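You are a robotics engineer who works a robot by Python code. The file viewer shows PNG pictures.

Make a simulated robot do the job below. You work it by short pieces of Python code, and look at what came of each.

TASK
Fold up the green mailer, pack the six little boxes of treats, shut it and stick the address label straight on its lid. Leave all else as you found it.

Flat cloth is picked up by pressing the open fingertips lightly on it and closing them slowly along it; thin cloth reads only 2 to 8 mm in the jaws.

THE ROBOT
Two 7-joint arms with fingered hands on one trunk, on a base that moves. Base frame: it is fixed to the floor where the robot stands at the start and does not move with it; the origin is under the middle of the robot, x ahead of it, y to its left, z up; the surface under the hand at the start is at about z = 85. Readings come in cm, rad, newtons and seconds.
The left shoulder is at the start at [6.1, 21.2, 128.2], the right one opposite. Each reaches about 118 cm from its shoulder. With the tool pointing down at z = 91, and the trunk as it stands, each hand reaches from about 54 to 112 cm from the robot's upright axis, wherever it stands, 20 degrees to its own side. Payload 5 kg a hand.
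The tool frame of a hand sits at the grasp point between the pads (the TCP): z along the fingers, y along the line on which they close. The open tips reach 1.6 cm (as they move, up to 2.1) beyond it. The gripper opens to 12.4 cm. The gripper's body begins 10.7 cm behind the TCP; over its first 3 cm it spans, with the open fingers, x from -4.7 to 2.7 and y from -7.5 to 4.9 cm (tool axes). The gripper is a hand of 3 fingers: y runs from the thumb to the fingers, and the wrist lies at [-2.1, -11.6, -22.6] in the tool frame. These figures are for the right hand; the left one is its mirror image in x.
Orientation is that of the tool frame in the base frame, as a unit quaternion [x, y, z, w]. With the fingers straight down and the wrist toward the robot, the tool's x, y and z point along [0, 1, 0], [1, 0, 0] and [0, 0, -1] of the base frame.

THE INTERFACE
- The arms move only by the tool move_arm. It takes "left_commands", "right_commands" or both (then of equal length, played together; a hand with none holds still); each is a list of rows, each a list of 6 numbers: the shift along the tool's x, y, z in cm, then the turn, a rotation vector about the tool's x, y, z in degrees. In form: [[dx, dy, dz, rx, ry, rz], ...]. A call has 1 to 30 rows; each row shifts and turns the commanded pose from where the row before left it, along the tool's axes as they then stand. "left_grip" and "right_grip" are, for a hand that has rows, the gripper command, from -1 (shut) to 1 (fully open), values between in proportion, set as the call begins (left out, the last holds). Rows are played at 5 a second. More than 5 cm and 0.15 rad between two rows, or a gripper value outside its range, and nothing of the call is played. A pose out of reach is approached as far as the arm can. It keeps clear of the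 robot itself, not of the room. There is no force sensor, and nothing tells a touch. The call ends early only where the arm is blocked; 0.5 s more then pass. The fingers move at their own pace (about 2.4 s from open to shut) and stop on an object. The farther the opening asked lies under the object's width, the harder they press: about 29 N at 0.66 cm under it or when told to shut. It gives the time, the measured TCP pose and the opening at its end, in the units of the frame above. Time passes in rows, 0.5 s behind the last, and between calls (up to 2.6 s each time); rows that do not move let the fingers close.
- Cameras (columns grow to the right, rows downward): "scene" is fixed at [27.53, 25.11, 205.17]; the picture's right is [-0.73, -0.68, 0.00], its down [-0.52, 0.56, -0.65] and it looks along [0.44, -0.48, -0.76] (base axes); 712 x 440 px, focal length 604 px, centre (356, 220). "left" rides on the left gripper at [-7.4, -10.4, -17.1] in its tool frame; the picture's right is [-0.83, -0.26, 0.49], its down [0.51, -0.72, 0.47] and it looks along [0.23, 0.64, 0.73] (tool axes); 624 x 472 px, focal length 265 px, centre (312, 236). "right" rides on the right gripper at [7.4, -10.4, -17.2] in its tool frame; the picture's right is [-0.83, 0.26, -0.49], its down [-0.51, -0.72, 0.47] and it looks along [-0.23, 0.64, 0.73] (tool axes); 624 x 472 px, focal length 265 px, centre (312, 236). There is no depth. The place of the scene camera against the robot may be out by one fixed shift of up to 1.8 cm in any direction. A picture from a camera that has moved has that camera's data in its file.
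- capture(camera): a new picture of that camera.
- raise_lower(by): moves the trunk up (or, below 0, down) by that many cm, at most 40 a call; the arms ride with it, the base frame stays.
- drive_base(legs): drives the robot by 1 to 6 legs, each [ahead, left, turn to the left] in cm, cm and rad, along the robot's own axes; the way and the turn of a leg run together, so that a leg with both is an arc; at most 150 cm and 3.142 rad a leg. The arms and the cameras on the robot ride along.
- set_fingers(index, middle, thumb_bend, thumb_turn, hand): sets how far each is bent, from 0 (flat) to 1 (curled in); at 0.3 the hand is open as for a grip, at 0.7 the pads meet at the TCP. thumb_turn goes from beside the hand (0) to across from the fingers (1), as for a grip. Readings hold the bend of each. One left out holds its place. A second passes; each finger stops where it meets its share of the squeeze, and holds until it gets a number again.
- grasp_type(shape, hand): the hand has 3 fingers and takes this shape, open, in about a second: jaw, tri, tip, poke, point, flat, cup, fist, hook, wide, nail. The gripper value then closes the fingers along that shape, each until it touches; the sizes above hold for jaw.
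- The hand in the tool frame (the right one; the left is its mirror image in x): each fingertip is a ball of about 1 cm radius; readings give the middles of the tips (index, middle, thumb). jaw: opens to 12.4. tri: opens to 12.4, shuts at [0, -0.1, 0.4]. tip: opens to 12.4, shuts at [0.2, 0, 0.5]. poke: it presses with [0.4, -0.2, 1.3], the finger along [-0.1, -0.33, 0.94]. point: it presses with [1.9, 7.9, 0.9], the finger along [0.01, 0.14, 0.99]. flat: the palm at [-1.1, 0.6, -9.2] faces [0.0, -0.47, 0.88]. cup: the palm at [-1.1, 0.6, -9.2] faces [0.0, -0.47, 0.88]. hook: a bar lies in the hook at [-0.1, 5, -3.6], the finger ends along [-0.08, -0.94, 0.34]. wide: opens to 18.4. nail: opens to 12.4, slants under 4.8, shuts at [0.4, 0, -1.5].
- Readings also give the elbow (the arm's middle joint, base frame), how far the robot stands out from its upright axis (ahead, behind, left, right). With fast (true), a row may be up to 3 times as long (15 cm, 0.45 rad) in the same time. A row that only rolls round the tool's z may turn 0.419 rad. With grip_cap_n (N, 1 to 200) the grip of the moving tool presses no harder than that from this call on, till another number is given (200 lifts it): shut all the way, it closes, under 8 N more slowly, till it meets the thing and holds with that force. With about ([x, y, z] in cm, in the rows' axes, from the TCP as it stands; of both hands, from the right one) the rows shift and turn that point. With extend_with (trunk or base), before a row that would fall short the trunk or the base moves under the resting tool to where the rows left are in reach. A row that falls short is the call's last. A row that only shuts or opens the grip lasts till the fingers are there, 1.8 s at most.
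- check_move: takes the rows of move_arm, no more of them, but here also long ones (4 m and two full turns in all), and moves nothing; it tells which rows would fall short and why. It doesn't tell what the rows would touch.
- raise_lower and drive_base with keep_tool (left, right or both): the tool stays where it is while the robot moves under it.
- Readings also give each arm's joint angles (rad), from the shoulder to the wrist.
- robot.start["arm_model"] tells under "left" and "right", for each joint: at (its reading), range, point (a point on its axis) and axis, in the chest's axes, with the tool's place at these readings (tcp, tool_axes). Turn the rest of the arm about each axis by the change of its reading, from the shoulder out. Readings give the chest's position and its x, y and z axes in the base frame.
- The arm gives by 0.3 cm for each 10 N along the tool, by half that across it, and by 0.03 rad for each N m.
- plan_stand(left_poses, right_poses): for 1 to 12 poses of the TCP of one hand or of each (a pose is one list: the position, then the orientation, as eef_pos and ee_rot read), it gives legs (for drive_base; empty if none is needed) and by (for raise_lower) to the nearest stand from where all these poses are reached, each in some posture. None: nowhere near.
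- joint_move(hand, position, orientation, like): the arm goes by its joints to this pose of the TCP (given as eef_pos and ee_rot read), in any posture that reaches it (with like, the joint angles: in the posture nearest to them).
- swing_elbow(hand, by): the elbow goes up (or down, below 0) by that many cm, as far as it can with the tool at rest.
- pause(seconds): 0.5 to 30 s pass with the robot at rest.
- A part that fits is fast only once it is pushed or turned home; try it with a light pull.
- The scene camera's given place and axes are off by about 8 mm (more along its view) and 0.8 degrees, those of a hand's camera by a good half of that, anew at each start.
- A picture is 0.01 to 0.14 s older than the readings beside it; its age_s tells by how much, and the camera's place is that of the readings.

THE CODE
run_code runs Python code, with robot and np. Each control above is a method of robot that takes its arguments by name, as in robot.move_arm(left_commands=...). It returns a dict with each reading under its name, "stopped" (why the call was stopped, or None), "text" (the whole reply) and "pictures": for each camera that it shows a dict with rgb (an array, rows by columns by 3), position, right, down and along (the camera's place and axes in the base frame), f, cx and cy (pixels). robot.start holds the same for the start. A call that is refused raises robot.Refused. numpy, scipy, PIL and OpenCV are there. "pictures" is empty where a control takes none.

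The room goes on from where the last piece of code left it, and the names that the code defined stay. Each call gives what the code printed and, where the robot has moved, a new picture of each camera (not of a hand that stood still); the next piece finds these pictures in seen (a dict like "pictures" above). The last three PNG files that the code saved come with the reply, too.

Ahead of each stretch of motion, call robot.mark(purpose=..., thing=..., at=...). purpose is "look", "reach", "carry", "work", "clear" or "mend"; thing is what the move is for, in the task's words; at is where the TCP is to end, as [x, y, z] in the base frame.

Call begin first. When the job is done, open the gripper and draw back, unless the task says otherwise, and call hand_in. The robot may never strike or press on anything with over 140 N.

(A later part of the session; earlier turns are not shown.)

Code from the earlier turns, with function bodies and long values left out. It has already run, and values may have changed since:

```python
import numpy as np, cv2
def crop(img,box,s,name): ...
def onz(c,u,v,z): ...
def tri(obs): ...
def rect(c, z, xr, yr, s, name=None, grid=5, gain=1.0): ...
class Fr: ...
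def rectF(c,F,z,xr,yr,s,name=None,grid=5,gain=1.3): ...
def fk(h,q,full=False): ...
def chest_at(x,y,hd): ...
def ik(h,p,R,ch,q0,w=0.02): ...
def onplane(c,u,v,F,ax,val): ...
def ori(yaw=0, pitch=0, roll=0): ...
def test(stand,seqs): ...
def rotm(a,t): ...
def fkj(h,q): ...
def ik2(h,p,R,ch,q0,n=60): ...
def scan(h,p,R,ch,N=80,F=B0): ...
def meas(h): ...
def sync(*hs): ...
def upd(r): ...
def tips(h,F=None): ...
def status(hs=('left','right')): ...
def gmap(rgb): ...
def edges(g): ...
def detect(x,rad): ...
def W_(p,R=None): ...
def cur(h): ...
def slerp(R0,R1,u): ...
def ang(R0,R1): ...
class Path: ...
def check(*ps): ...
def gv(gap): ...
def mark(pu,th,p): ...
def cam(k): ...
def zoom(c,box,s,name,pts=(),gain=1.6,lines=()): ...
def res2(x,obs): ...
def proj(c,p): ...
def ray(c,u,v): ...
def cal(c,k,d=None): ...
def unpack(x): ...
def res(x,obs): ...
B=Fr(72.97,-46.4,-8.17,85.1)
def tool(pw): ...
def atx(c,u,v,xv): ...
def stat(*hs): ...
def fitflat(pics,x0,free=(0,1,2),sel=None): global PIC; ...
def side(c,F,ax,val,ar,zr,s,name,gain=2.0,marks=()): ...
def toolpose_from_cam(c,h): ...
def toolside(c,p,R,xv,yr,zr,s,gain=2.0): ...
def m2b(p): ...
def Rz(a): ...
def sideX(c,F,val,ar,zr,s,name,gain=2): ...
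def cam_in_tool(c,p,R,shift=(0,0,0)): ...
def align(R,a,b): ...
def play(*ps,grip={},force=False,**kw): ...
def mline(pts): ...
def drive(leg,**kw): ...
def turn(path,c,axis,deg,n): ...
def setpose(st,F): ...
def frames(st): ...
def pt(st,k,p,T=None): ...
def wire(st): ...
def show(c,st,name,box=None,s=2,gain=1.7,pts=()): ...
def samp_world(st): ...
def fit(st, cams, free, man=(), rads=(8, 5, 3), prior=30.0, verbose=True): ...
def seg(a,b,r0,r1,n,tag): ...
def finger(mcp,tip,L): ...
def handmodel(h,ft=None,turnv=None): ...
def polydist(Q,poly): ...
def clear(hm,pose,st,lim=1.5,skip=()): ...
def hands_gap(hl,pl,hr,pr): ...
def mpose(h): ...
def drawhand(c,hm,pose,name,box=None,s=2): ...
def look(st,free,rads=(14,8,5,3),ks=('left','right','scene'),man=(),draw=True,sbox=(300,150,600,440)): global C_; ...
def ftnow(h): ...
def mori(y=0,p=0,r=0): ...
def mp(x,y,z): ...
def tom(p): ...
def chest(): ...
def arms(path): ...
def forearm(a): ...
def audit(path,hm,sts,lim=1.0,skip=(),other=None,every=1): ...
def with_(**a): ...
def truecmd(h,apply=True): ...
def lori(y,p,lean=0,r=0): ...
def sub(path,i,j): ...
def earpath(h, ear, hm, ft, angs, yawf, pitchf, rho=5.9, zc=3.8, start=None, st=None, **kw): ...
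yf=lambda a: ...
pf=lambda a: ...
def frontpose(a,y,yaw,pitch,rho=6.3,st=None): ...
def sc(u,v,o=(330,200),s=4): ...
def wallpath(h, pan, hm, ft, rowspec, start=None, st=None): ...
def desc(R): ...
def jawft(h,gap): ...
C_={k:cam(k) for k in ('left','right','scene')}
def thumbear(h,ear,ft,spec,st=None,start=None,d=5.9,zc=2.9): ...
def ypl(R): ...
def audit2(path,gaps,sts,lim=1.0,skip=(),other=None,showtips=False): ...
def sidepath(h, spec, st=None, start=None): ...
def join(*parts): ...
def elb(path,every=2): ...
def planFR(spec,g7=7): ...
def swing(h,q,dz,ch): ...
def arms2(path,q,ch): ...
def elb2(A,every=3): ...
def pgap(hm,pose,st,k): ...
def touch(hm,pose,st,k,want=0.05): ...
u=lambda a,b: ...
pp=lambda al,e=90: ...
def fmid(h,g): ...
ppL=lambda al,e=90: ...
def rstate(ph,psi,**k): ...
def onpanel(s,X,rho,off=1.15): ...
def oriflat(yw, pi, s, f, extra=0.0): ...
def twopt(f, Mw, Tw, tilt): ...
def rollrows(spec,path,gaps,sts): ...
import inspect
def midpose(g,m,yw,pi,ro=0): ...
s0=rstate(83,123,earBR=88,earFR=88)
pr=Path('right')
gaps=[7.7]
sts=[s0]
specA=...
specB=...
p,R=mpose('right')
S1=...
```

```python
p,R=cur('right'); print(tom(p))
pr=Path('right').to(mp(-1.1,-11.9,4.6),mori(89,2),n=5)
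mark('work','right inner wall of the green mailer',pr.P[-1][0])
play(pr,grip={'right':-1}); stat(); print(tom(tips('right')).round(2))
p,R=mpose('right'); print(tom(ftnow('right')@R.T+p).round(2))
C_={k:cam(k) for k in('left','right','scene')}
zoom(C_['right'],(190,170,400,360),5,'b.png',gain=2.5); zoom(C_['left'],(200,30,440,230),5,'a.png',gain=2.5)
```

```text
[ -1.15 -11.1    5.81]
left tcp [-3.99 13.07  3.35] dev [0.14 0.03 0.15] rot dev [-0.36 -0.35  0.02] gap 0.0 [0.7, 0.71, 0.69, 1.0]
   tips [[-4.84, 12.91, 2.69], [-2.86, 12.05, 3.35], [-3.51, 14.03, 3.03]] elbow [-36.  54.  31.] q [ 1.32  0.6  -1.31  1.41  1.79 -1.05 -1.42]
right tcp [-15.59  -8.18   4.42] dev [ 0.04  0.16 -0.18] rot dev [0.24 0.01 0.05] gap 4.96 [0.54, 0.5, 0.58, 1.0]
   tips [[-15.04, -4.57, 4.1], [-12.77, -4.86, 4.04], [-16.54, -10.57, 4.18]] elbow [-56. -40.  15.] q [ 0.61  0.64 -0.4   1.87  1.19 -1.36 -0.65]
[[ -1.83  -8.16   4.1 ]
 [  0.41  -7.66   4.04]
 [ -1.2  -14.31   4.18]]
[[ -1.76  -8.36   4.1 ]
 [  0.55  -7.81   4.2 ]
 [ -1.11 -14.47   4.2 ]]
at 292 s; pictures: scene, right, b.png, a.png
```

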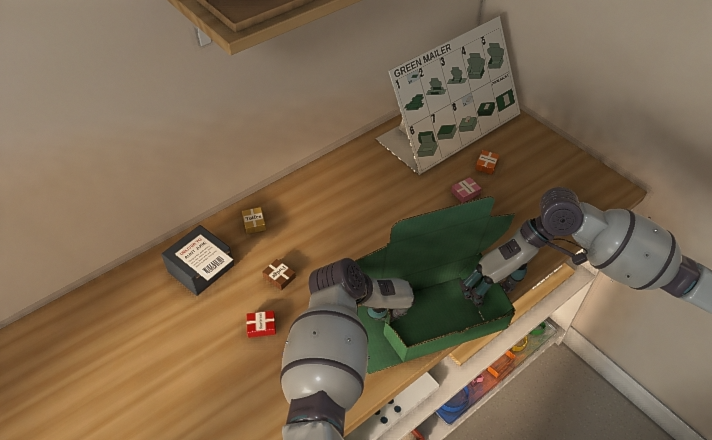

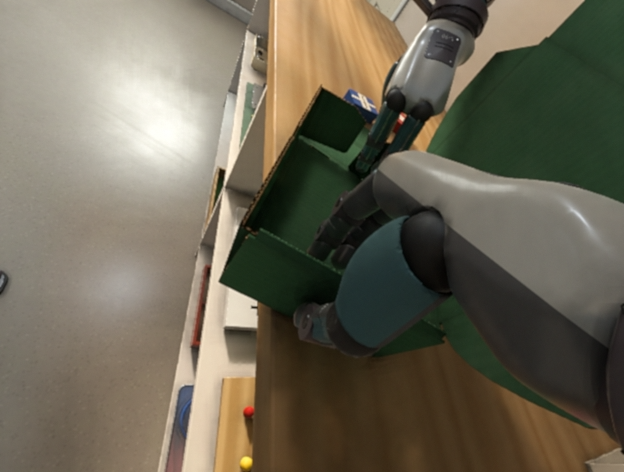

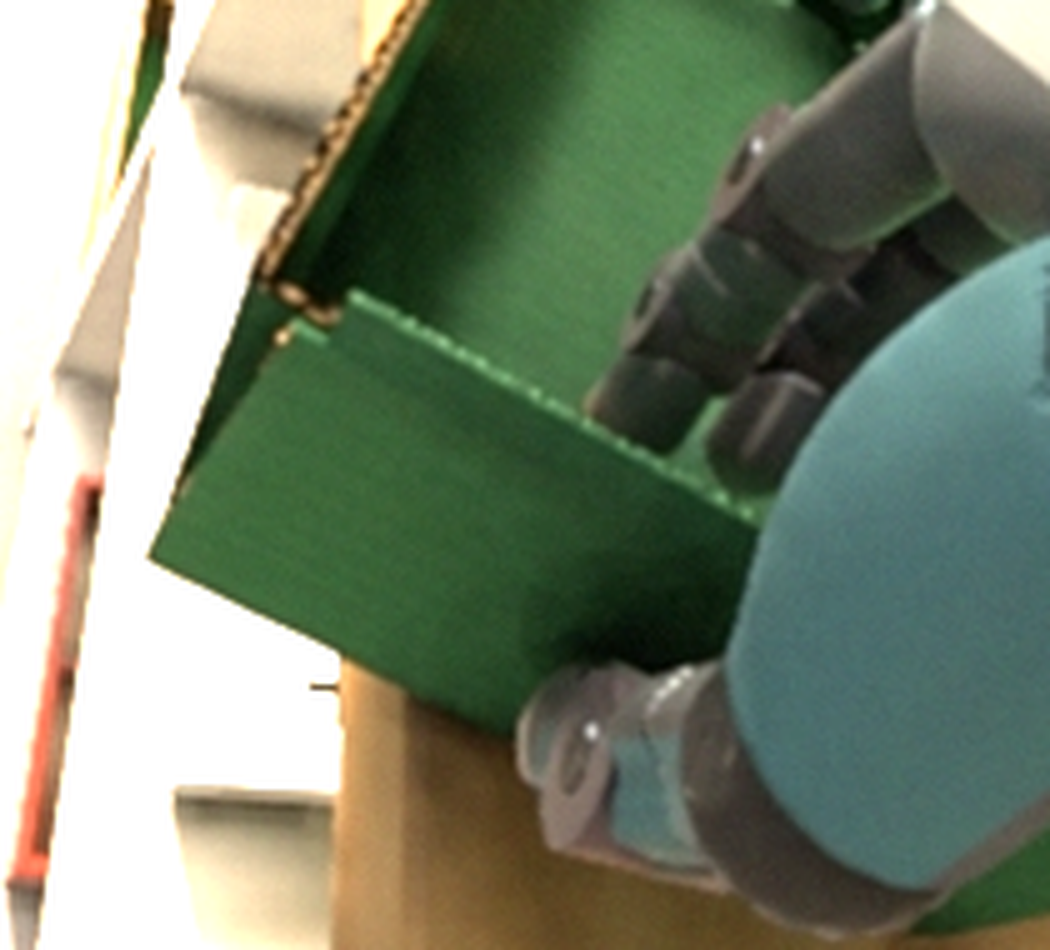

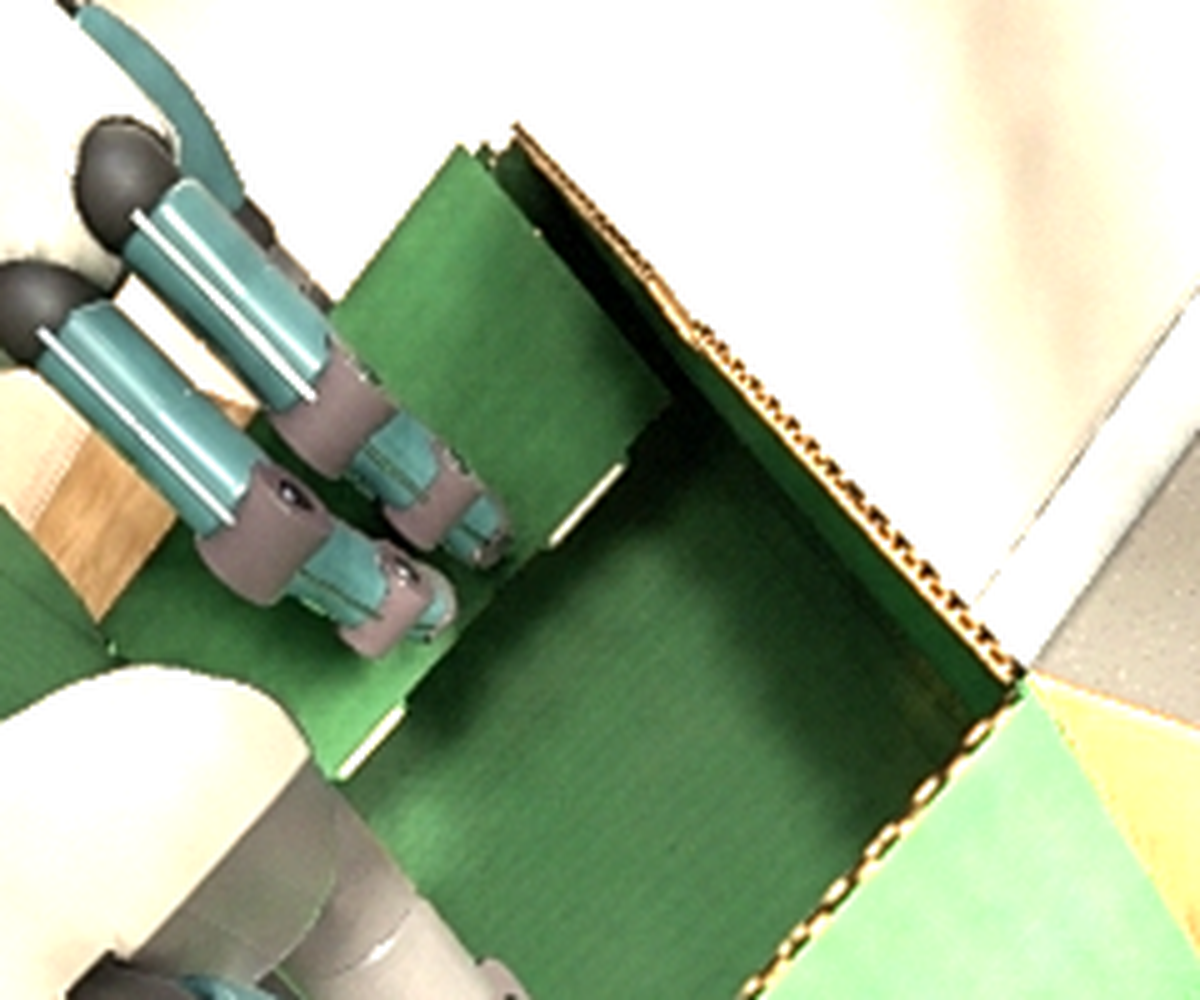

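```python
st=dict(S1,x=-10.55,y=2.48,yaw=-19.84,sideR=83,spineR=55,innerR=92,front=85,earFL=73)
man=[(C_['left'],'innerR',(-7.55,-28.95),(200+671/5,30+403/5)),(C_['left'],'innerR',(-7.8,-21.35),(200+462/5,30+147/5)),(C_['left'],'front',(-15.9,-12.5),(200+515/5,30+125/5)),
     (C_['right'],'innerR',(-7.8,-21.35),(190+350/5,170+292/5)),(C_['right'],'sideR',(-8.15,-20.6),(190+297/5,170+322/5)),(C_['right'],'sideR',(-8.15,-12.75),(190+150/5,170+555/5)),(C_['right'],'front',(-15.9,-12.5),(190+262/5,170+278/5))]
S1=fit(st,[C_[k] for k in C_],['x','y','z','yaw','rollx','tilt','front','back','lid','sideR','spineR','innerR','earFL'],man=man,rads=(8,5,3))
show(C_['left'],S1,'a.png'); show(C_['right'],S1,'b.png'); print(ftnow('right').round(2))
```

```text
252 pts, med res 0.64; x -10.81(0.0), y 2.26(0.0), z 0.56(0.0), yaw -19.08(0.1), rollx 0.83(0.1), tilt 0.13(0.2), front 87.80(0.5), back 81.34(0.9), lid 16.92(1.2), sideR 87.86(0.4), spineR 68.14(4.4), innerR 79.48(28.8), earFL 110.97(9.5)
[[ 0.69  3.13  0.44]
 [-1.57  3.81  0.37]
 [-0.05 -2.74  0.11]]
at 292 s; pictures: scene, a.png, b.png
```

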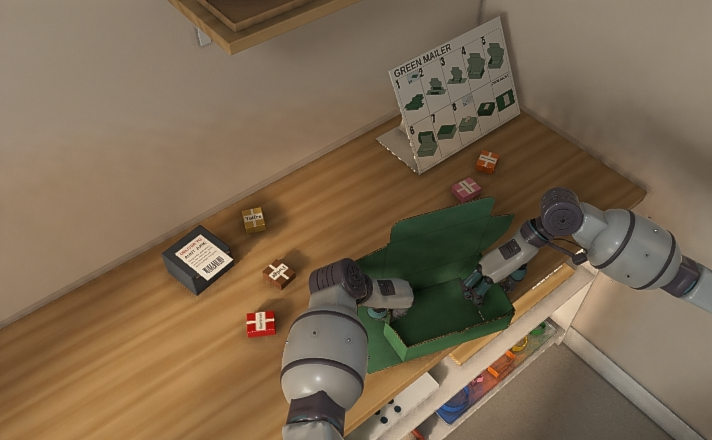

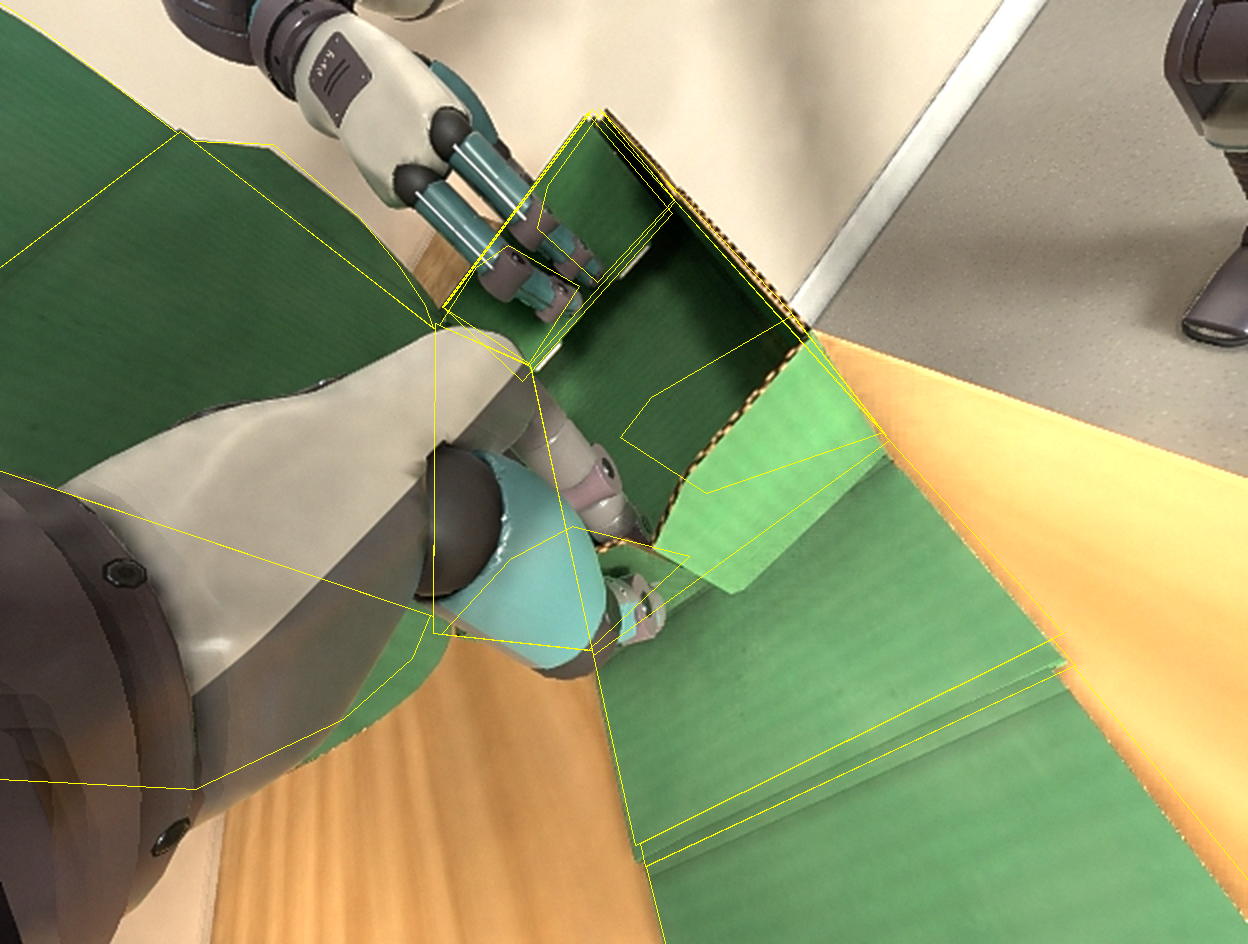

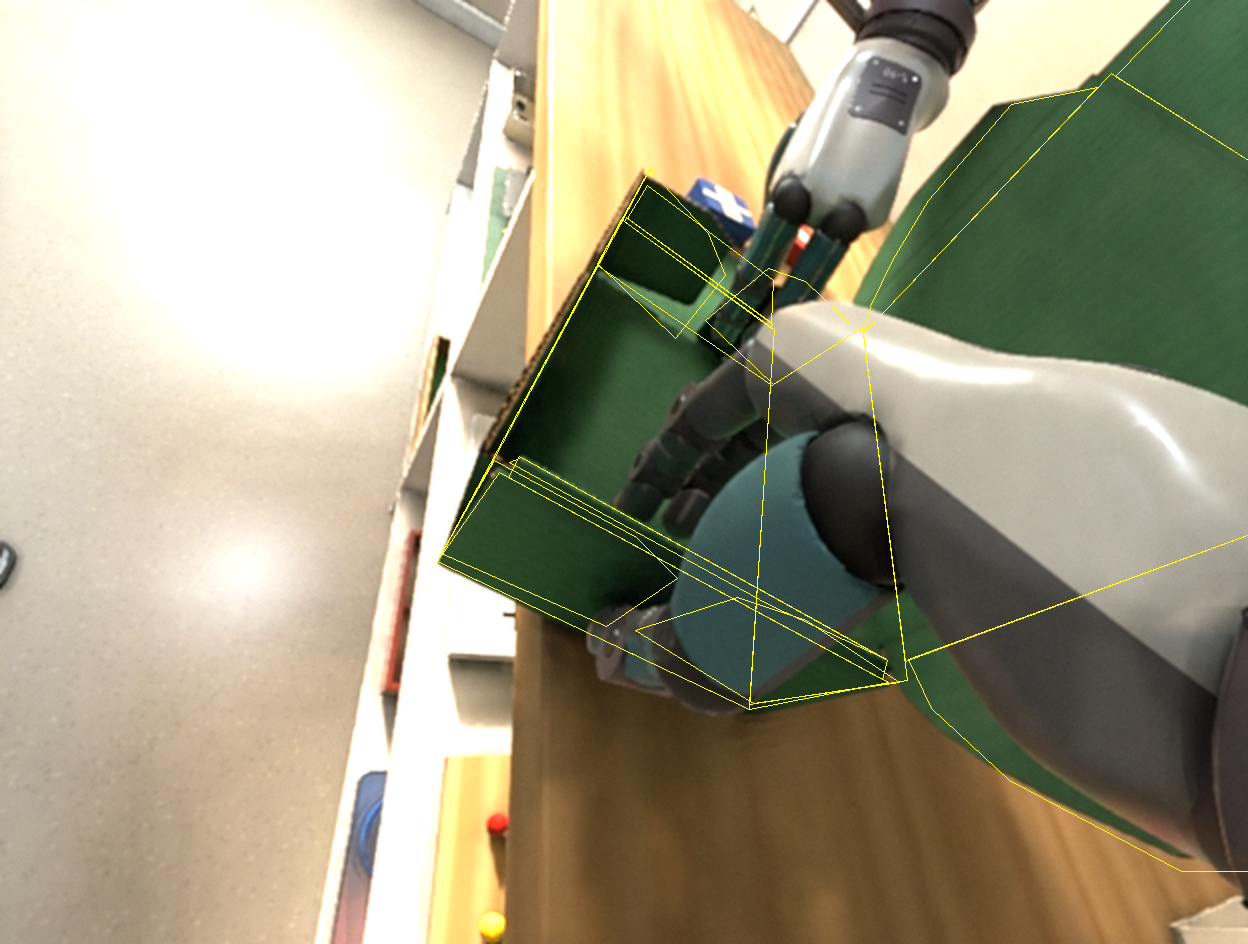

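```python
mark('work','right inner wall of the green mailer',cur('right')[0])
r=upd(robot.set_fingers(index=.75,middle=.75,thumb_bend=.62,hand='right')); print(r['text'][:300]); stat(); print(tom(tips('right')).round(2))
p,R=mpose('right'); print(tom(ftnow('right')@R.T+p).round(2))
C_={k:cam(k) for k in('left','right','scene')}
zoom(C_['right'],(190,170,400,360),5,'b.png',gain=2.5); zoom(C_['left'],(200,30,440,230),5,'a.png',gain=2.5)
```

```text
clock: 293.2
left_eef_pos: [70.85, -32.93, 88.46]
left_ee_rot: [0.963, -0.243, 0.109, 0.047]
left_finger_gap: 0.0
left_shape: jaw
left_bend: [0.7, 0.71, 0.69, 1.0]
left_fingertips: [[-0.88, 0.42, 0.48], [1.37, 0.56, 0.35], [0.05, -1.08, 0.3]]
left_joint angles: [1.319, 0.599, -1.312, 1.408, 1.792, -
left tcp [-4.01 13.03  3.36] dev [ 0.12 -0.    0.16] rot dev [-0.35 -0.36 -0.09] gap 0.0 [0.7, 0.71, 0.69, 1.0]
   tips [[-4.87, 12.87, 2.7], [-2.88, 12.01, 3.36], [-3.53, 13.99, 3.04]] elbow [-36.  54.  31.] q [ 1.32  0.6  -1.31  1.41  1.79 -1.05 -1.42]
right tcp [-15.55  -8.18   4.46] dev [ 0.07  0.16 -0.14] rot dev [0.03 0.15 0.3 ] gap 3.51 [0.6, 0.72, 0.62, 1.0]
   tips [[-15.55, -5.55, 3.91], [-13.86, -7.85, 4.77], [-16.41, -10.51, 4.0]] elbow [-56. -40.  14.] q [ 0.61  0.64 -0.41  1.87  1.19 -1.36 -0.66]
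[[ -1.98  -9.25   3.91]
 [  0.39 -10.84   4.77]
 [ -1.1  -14.21   4.  ]]
[[ -1.96  -9.48   4.  ]
 [  0.46 -11.03   4.9 ]
 [ -1.03 -14.43   4.  ]]
at 293 s; pictures: scene, right, b.png, a.png
```

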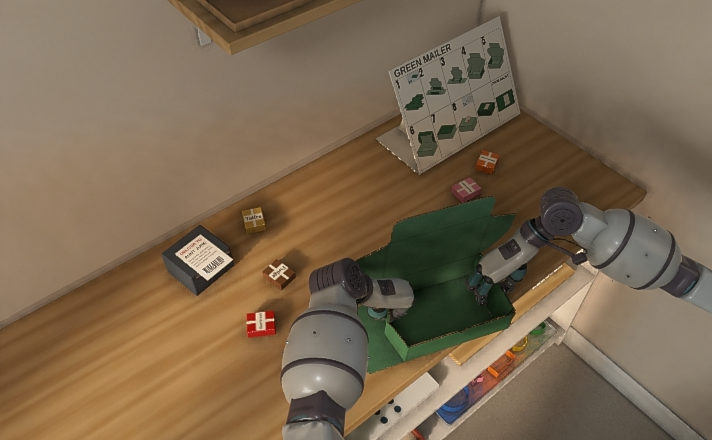

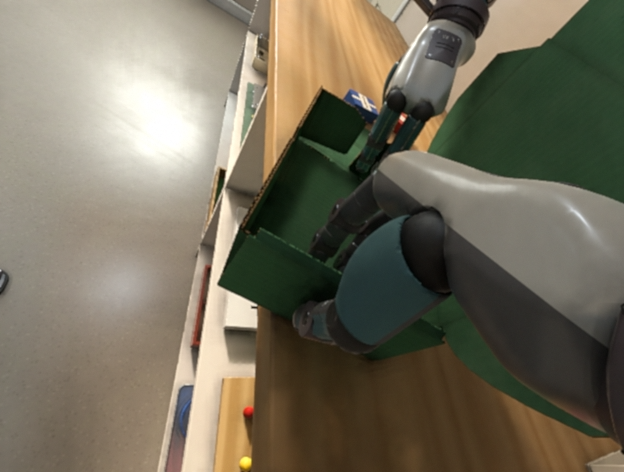

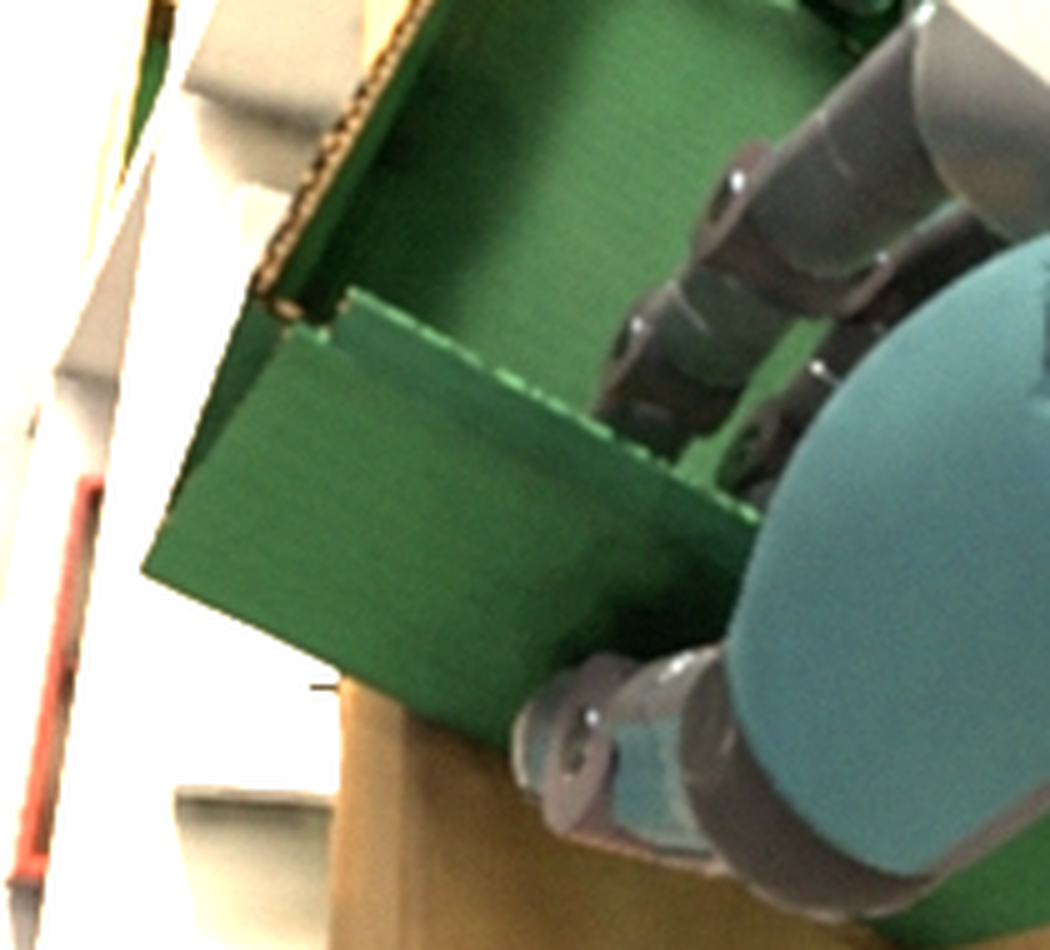

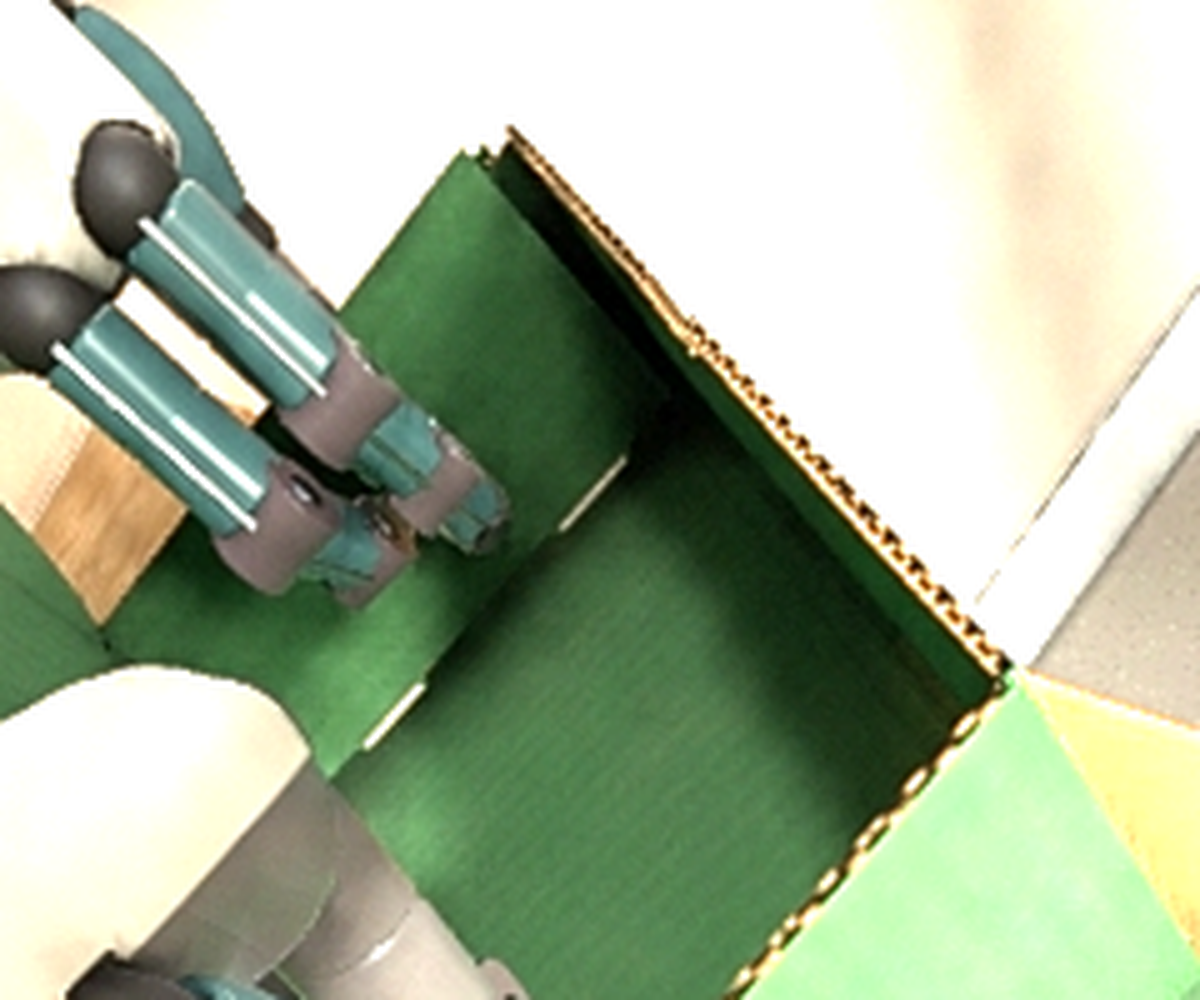

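```python
pr=Path('right').to(mp(-1.0,-12.55,4.4),mori(89.5,1),n=3).wait(2).to(mp(-1.0,-12.55,3.0),mori(90,0),n=4)
mark('work','right inner wall of the green mailer',pr.P[-1][0])
r=play(pr,grip={'right':-1}); print(r['text'][-400:]); stat(); print(tom(tips('right')).round(2))
C_={k:cam(k) for k in('left','right','scene')}
zoom(C_['right'],(190,150,400,340),5,'b.png',gain=2.5); zoom(C_['left'],(200,30,440,230),5,'a.png',gain=2.5)
```

```text
3, -0.421, 1.854, 1.175, -1.374, -0.668]
right_elbow: [12.09, -78.27, 100.1]
right joints allow a turn about the tool's z of: [2.967, -2.793]
trunk travel left (down, up): [-53.2, 3.1]
robot x, y, heading: [-1.34, -26.89, -0.139]
stands out: [80.0, 26.0, 54.2, 58.6]
chest position: [-0.43, -27.08, 135.52]
chest axes: [[0.9618, -0.1375, -0.2369], [0.1415, 0.9899, 0.0002], [0.2344, -0.0337, 0.9715]]
left tcp [-4.16 12.96  3.42] dev [-0.03 -0.07  0.22] rot dev [-0.25 -0.37  0.03] gap 0.0 [0.7, 0.71, 0.69, 1.0]
   tips [[-5.02, 12.8, 2.76], [-3.03, 11.94, 3.42], [-3.58, 13.97, 3.09]] elbow [-36.  54.  31.] q [ 1.32  0.6  -1.31  1.4   1.79 -1.05 -1.42]
right tcp [-15.65  -9.34   3.73] dev [ 0.1  -0.35  0.73] rot dev [-0.05 -0.46 -0.12] gap 1.69 [0.7, 0.69, 0.66, 1.0]
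   tips [[-16.02, -7.83, 3.35], [-13.77, -8.5, 3.52], [-16.2, -10.28, 3.58]] elbow [-56. -40.  15.] q [ 0.62  0.65 -0.42  1.85  1.18 -1.37 -0.67]
[[ -1.64 -11.56   3.35]
 [  0.7  -11.42   3.52]
 [ -0.99 -13.92   3.58]]
at 295 s; pictures: scene, right, b.png, a.png
```

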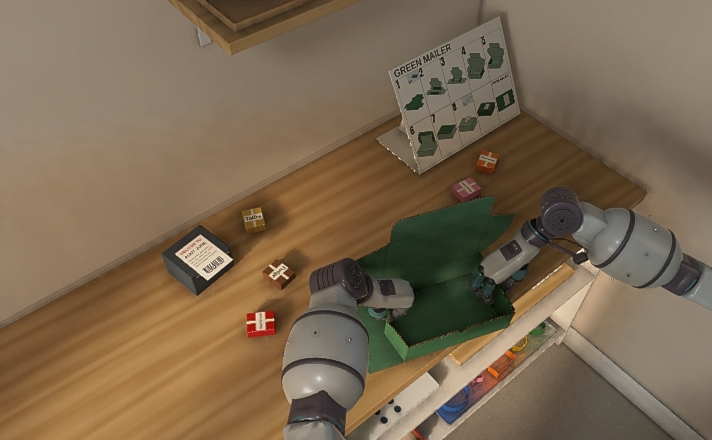

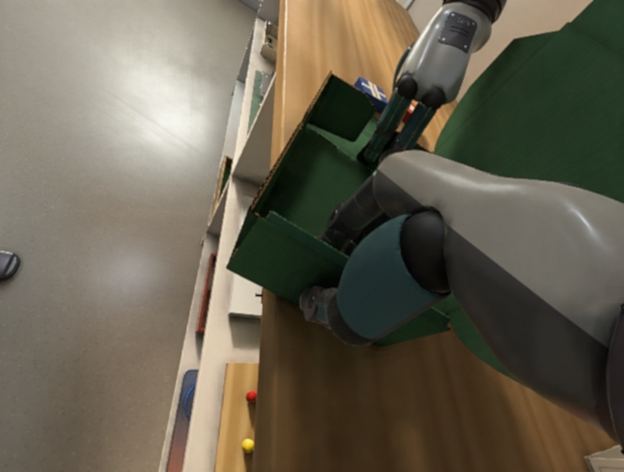

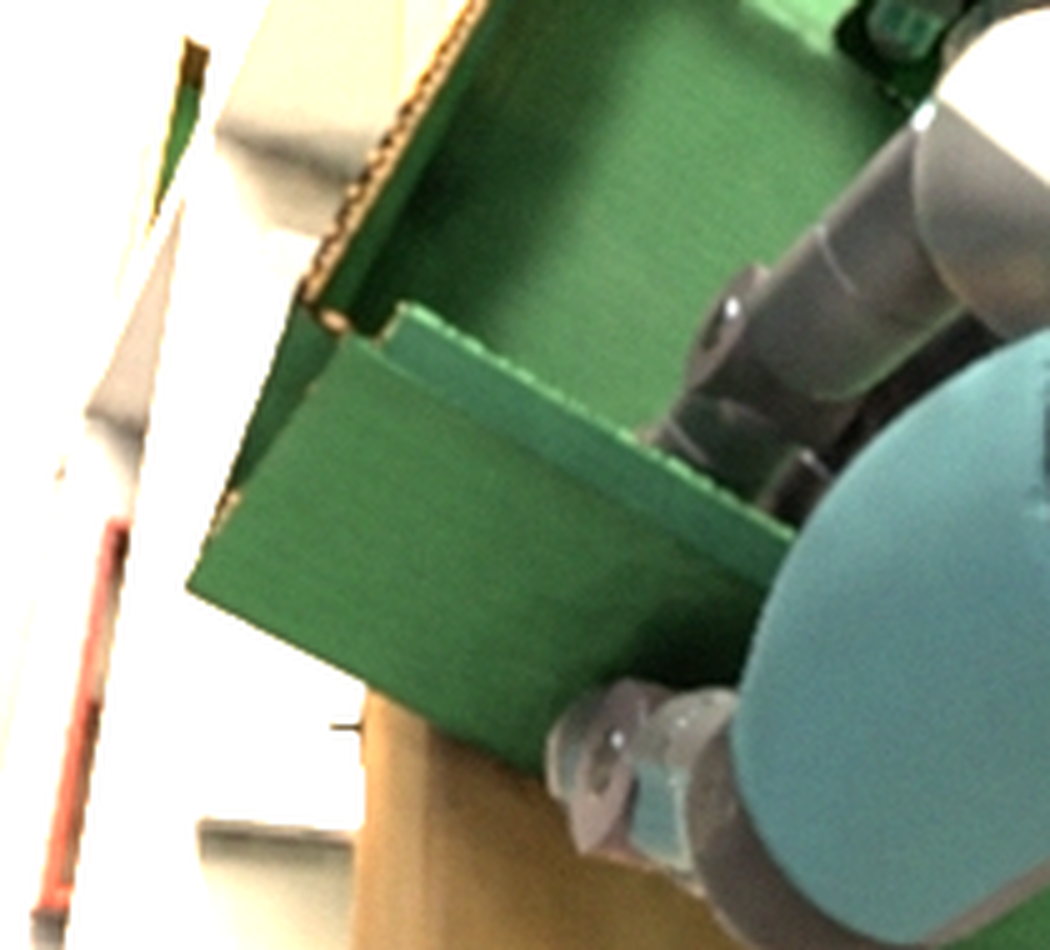

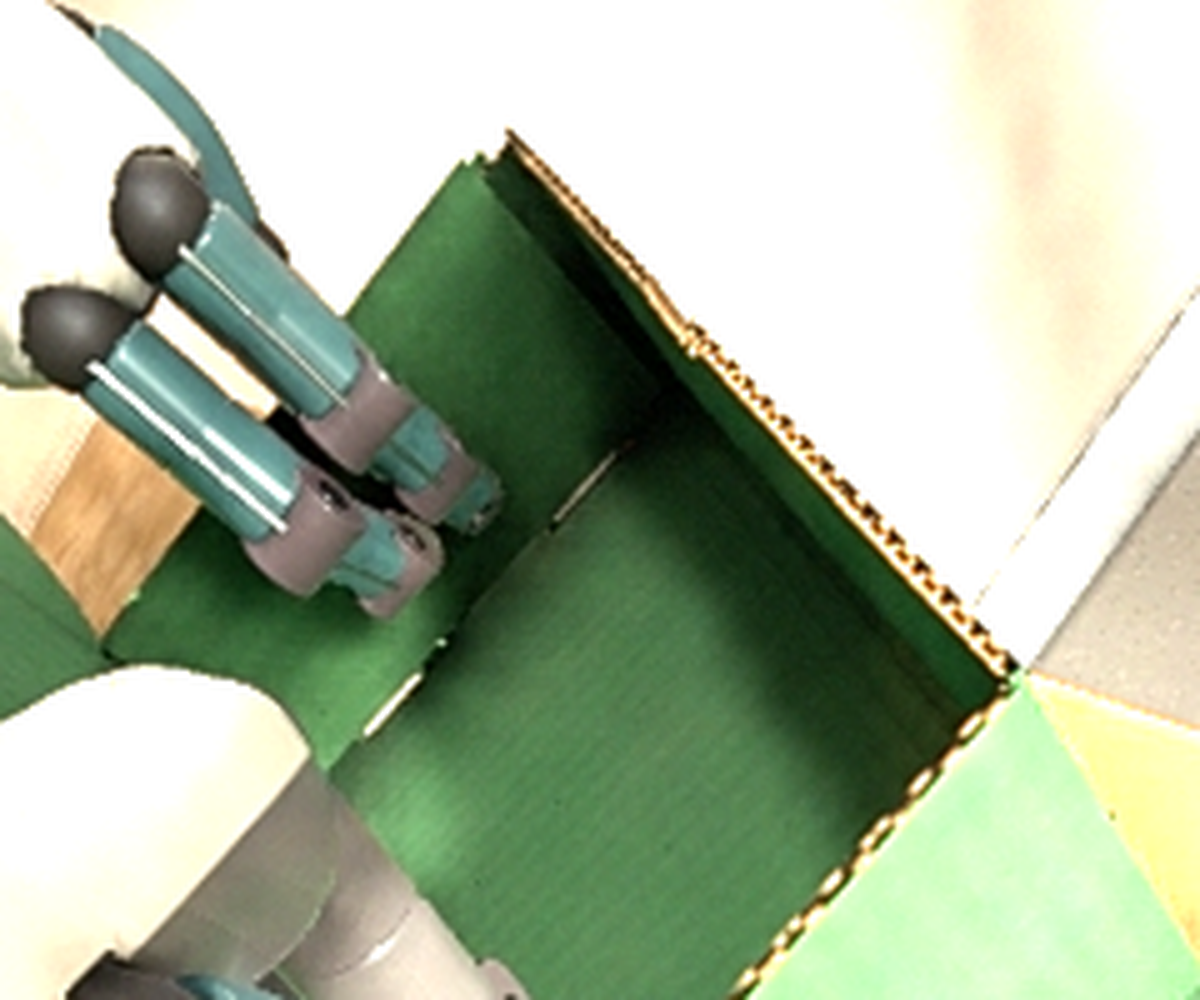

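```python
print(r['text']); print([k for k in r if k not in robot.start])
zoom(C_['left'],(255,105,345,195),12,'a.png',gain=3.0); zoom(C_['scene'],(440,250,530,340),12,'c.png',gain=3.0)
```

```text
clock: 295.4
left_eef_pos: [70.69, -32.98, 88.52]
left_ee_rot: [0.963, -0.242, 0.109, 0.046]
left_finger_gap: 0.0
left_shape: jaw
left_bend: [0.7, 0.71, 0.69, 1.0]
left_fingertips: [[-0.88, 0.42, 0.48], [1.37, 0.56, 0.35], [0.13, -1.16, 0.33]]
left_joint angles: [1.318, 0.597, -1.312, 1.403, 1.792, -1.049, -1.424]
left_elbow: [44.7, 11.99, 115.95]
right_eef_pos: [56.15, -53.42, 88.83]
right_ee_rot: [0.243, 0.97, 0.0, 0.004]
right_finger_gap: 1.69
right_shape: jaw
right_bend: [0.7, 0.69, 0.66, 1.0]
right_fingertips: [[0.86, 1.29, 0.38], [-1.48, 1.43, 0.22], [0.2, -1.07, 0.15]]
right_joint angles: [0.62, 0.653, -0.421, 1.854, 1.175, -1.374, -0.668]
right_elbow: [12.09, -78.27, 100.1]
right joints allow a turn about the tool's z of: [2.967, -2.793]
trunk travel left (down, up): [-53.2, 3.1]
robot x, y, heading: [-1.34, -26.89, -0.139]
stands out: [80.0, 26.0, 54.2, 58.6]
chest position: [-0.43, -27.08, 135.52]
chest axes: [[0.9618, -0.1375, -0.2369], [0.1415, 0.9899, 0.0002], [0.2344, -0.0337, 0.9715]]
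["right joints allow a turn about the tool's z of"]
at 295 s; pictures: a.png, c.png
```

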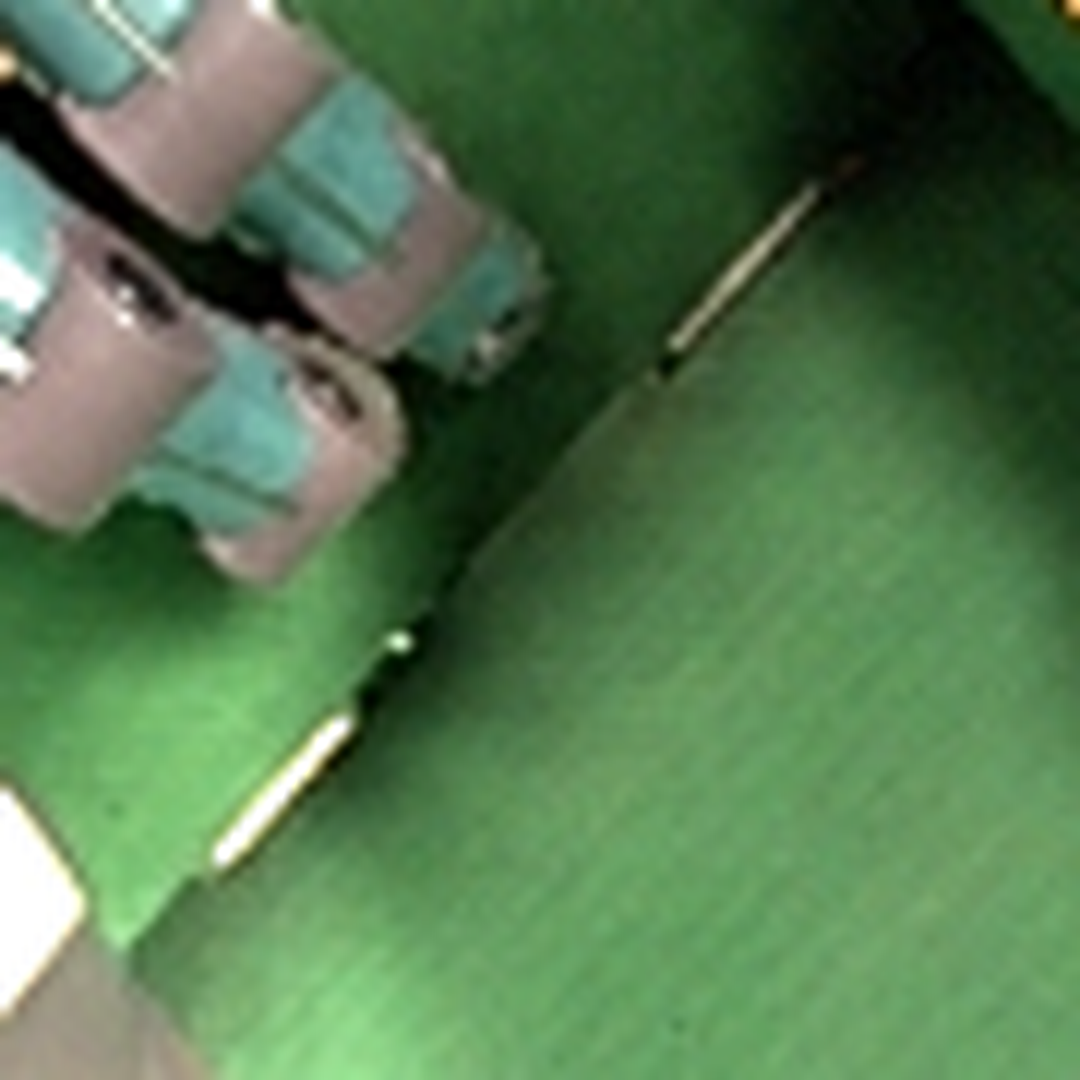

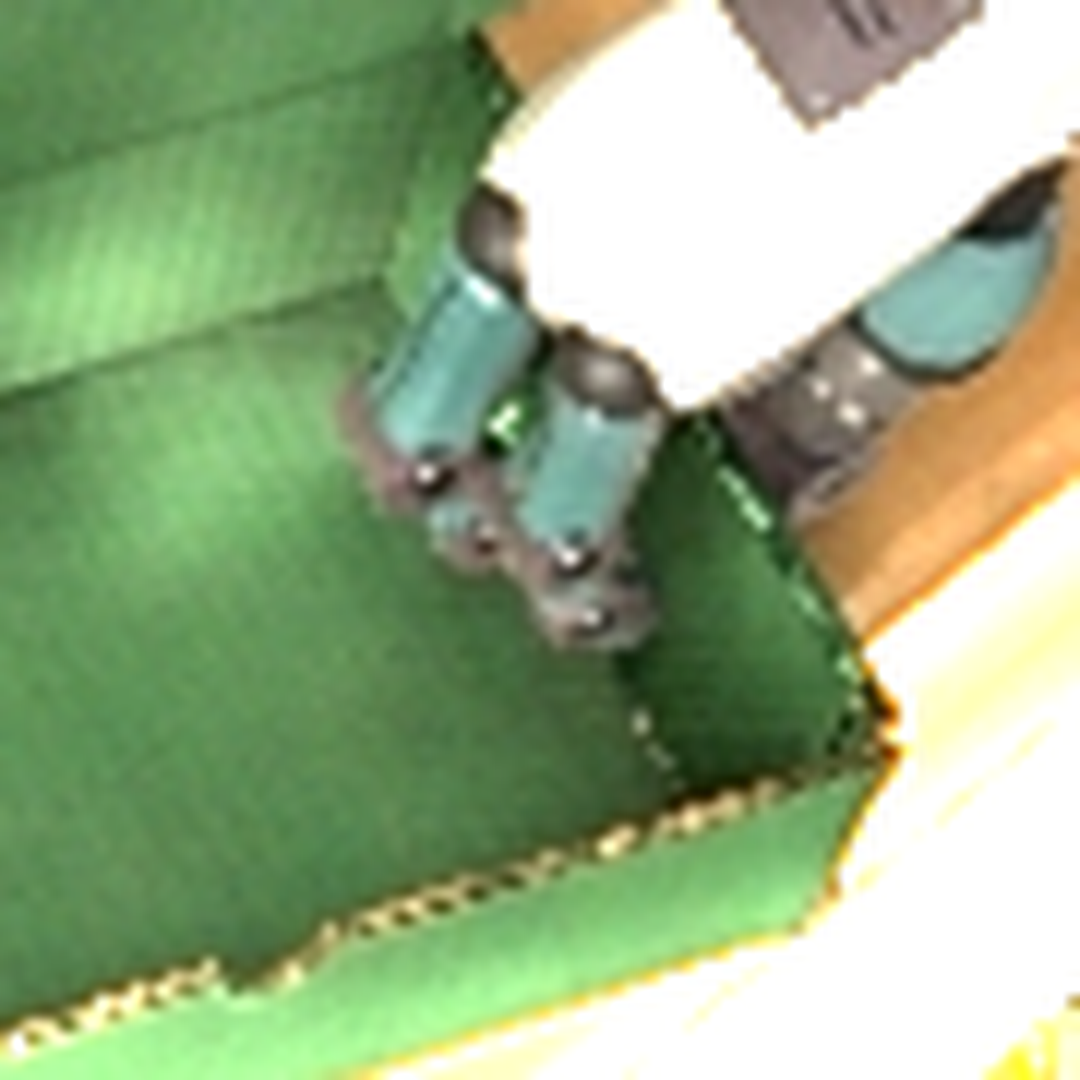

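```python
cR=C_['right']; cL=C_['left']
zoom(cR,(240,195,300,240),18,'b.png',gain=2.5); zoom(cL,(278,45,328,95),18,'a.png',gain=2.0)
def hit(c,uv,ax,val):
    o=tom(B.l(c['position'])); d=tom(B.l(c['position']+ray(c,np.array(uv,float))))-o; return (o+d*(val-o[ax])/d[ax]).round(2)
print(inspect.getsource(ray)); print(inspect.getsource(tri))
print('cam',tom(B.l(cR['position'])),tom(B.l(cL['position'])))
for n,uv,X in (('base',(188,585),-8.15),('outer top',(347,337),-8.15),('spine0',(383,348),-7.85),('spine1',(405,303),-7.85)):
    print(n,hit(cR,(190+uv[0]/5,150+uv[1]/5),0,X),hit(cR,(190+uv[0]/5,150+uv[1]/5),1,-12.85))
```

```text
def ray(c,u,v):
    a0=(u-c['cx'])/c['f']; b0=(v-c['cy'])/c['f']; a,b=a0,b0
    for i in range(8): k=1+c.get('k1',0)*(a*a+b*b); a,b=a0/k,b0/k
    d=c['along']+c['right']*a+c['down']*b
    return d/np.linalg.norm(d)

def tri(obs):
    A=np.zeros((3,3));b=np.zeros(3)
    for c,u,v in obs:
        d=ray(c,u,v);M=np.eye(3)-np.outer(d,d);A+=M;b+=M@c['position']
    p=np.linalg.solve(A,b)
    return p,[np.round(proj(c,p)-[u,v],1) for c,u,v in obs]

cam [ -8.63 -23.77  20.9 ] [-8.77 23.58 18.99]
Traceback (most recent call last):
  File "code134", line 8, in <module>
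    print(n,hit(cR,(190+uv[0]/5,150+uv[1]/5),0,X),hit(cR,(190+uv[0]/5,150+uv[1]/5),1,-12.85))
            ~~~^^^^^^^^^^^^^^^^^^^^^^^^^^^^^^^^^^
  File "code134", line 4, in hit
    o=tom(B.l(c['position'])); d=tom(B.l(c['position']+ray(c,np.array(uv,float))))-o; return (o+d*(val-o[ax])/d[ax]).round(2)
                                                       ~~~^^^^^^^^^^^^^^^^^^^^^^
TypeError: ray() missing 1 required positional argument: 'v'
at 295 s; pictures: b.png, a.png
```

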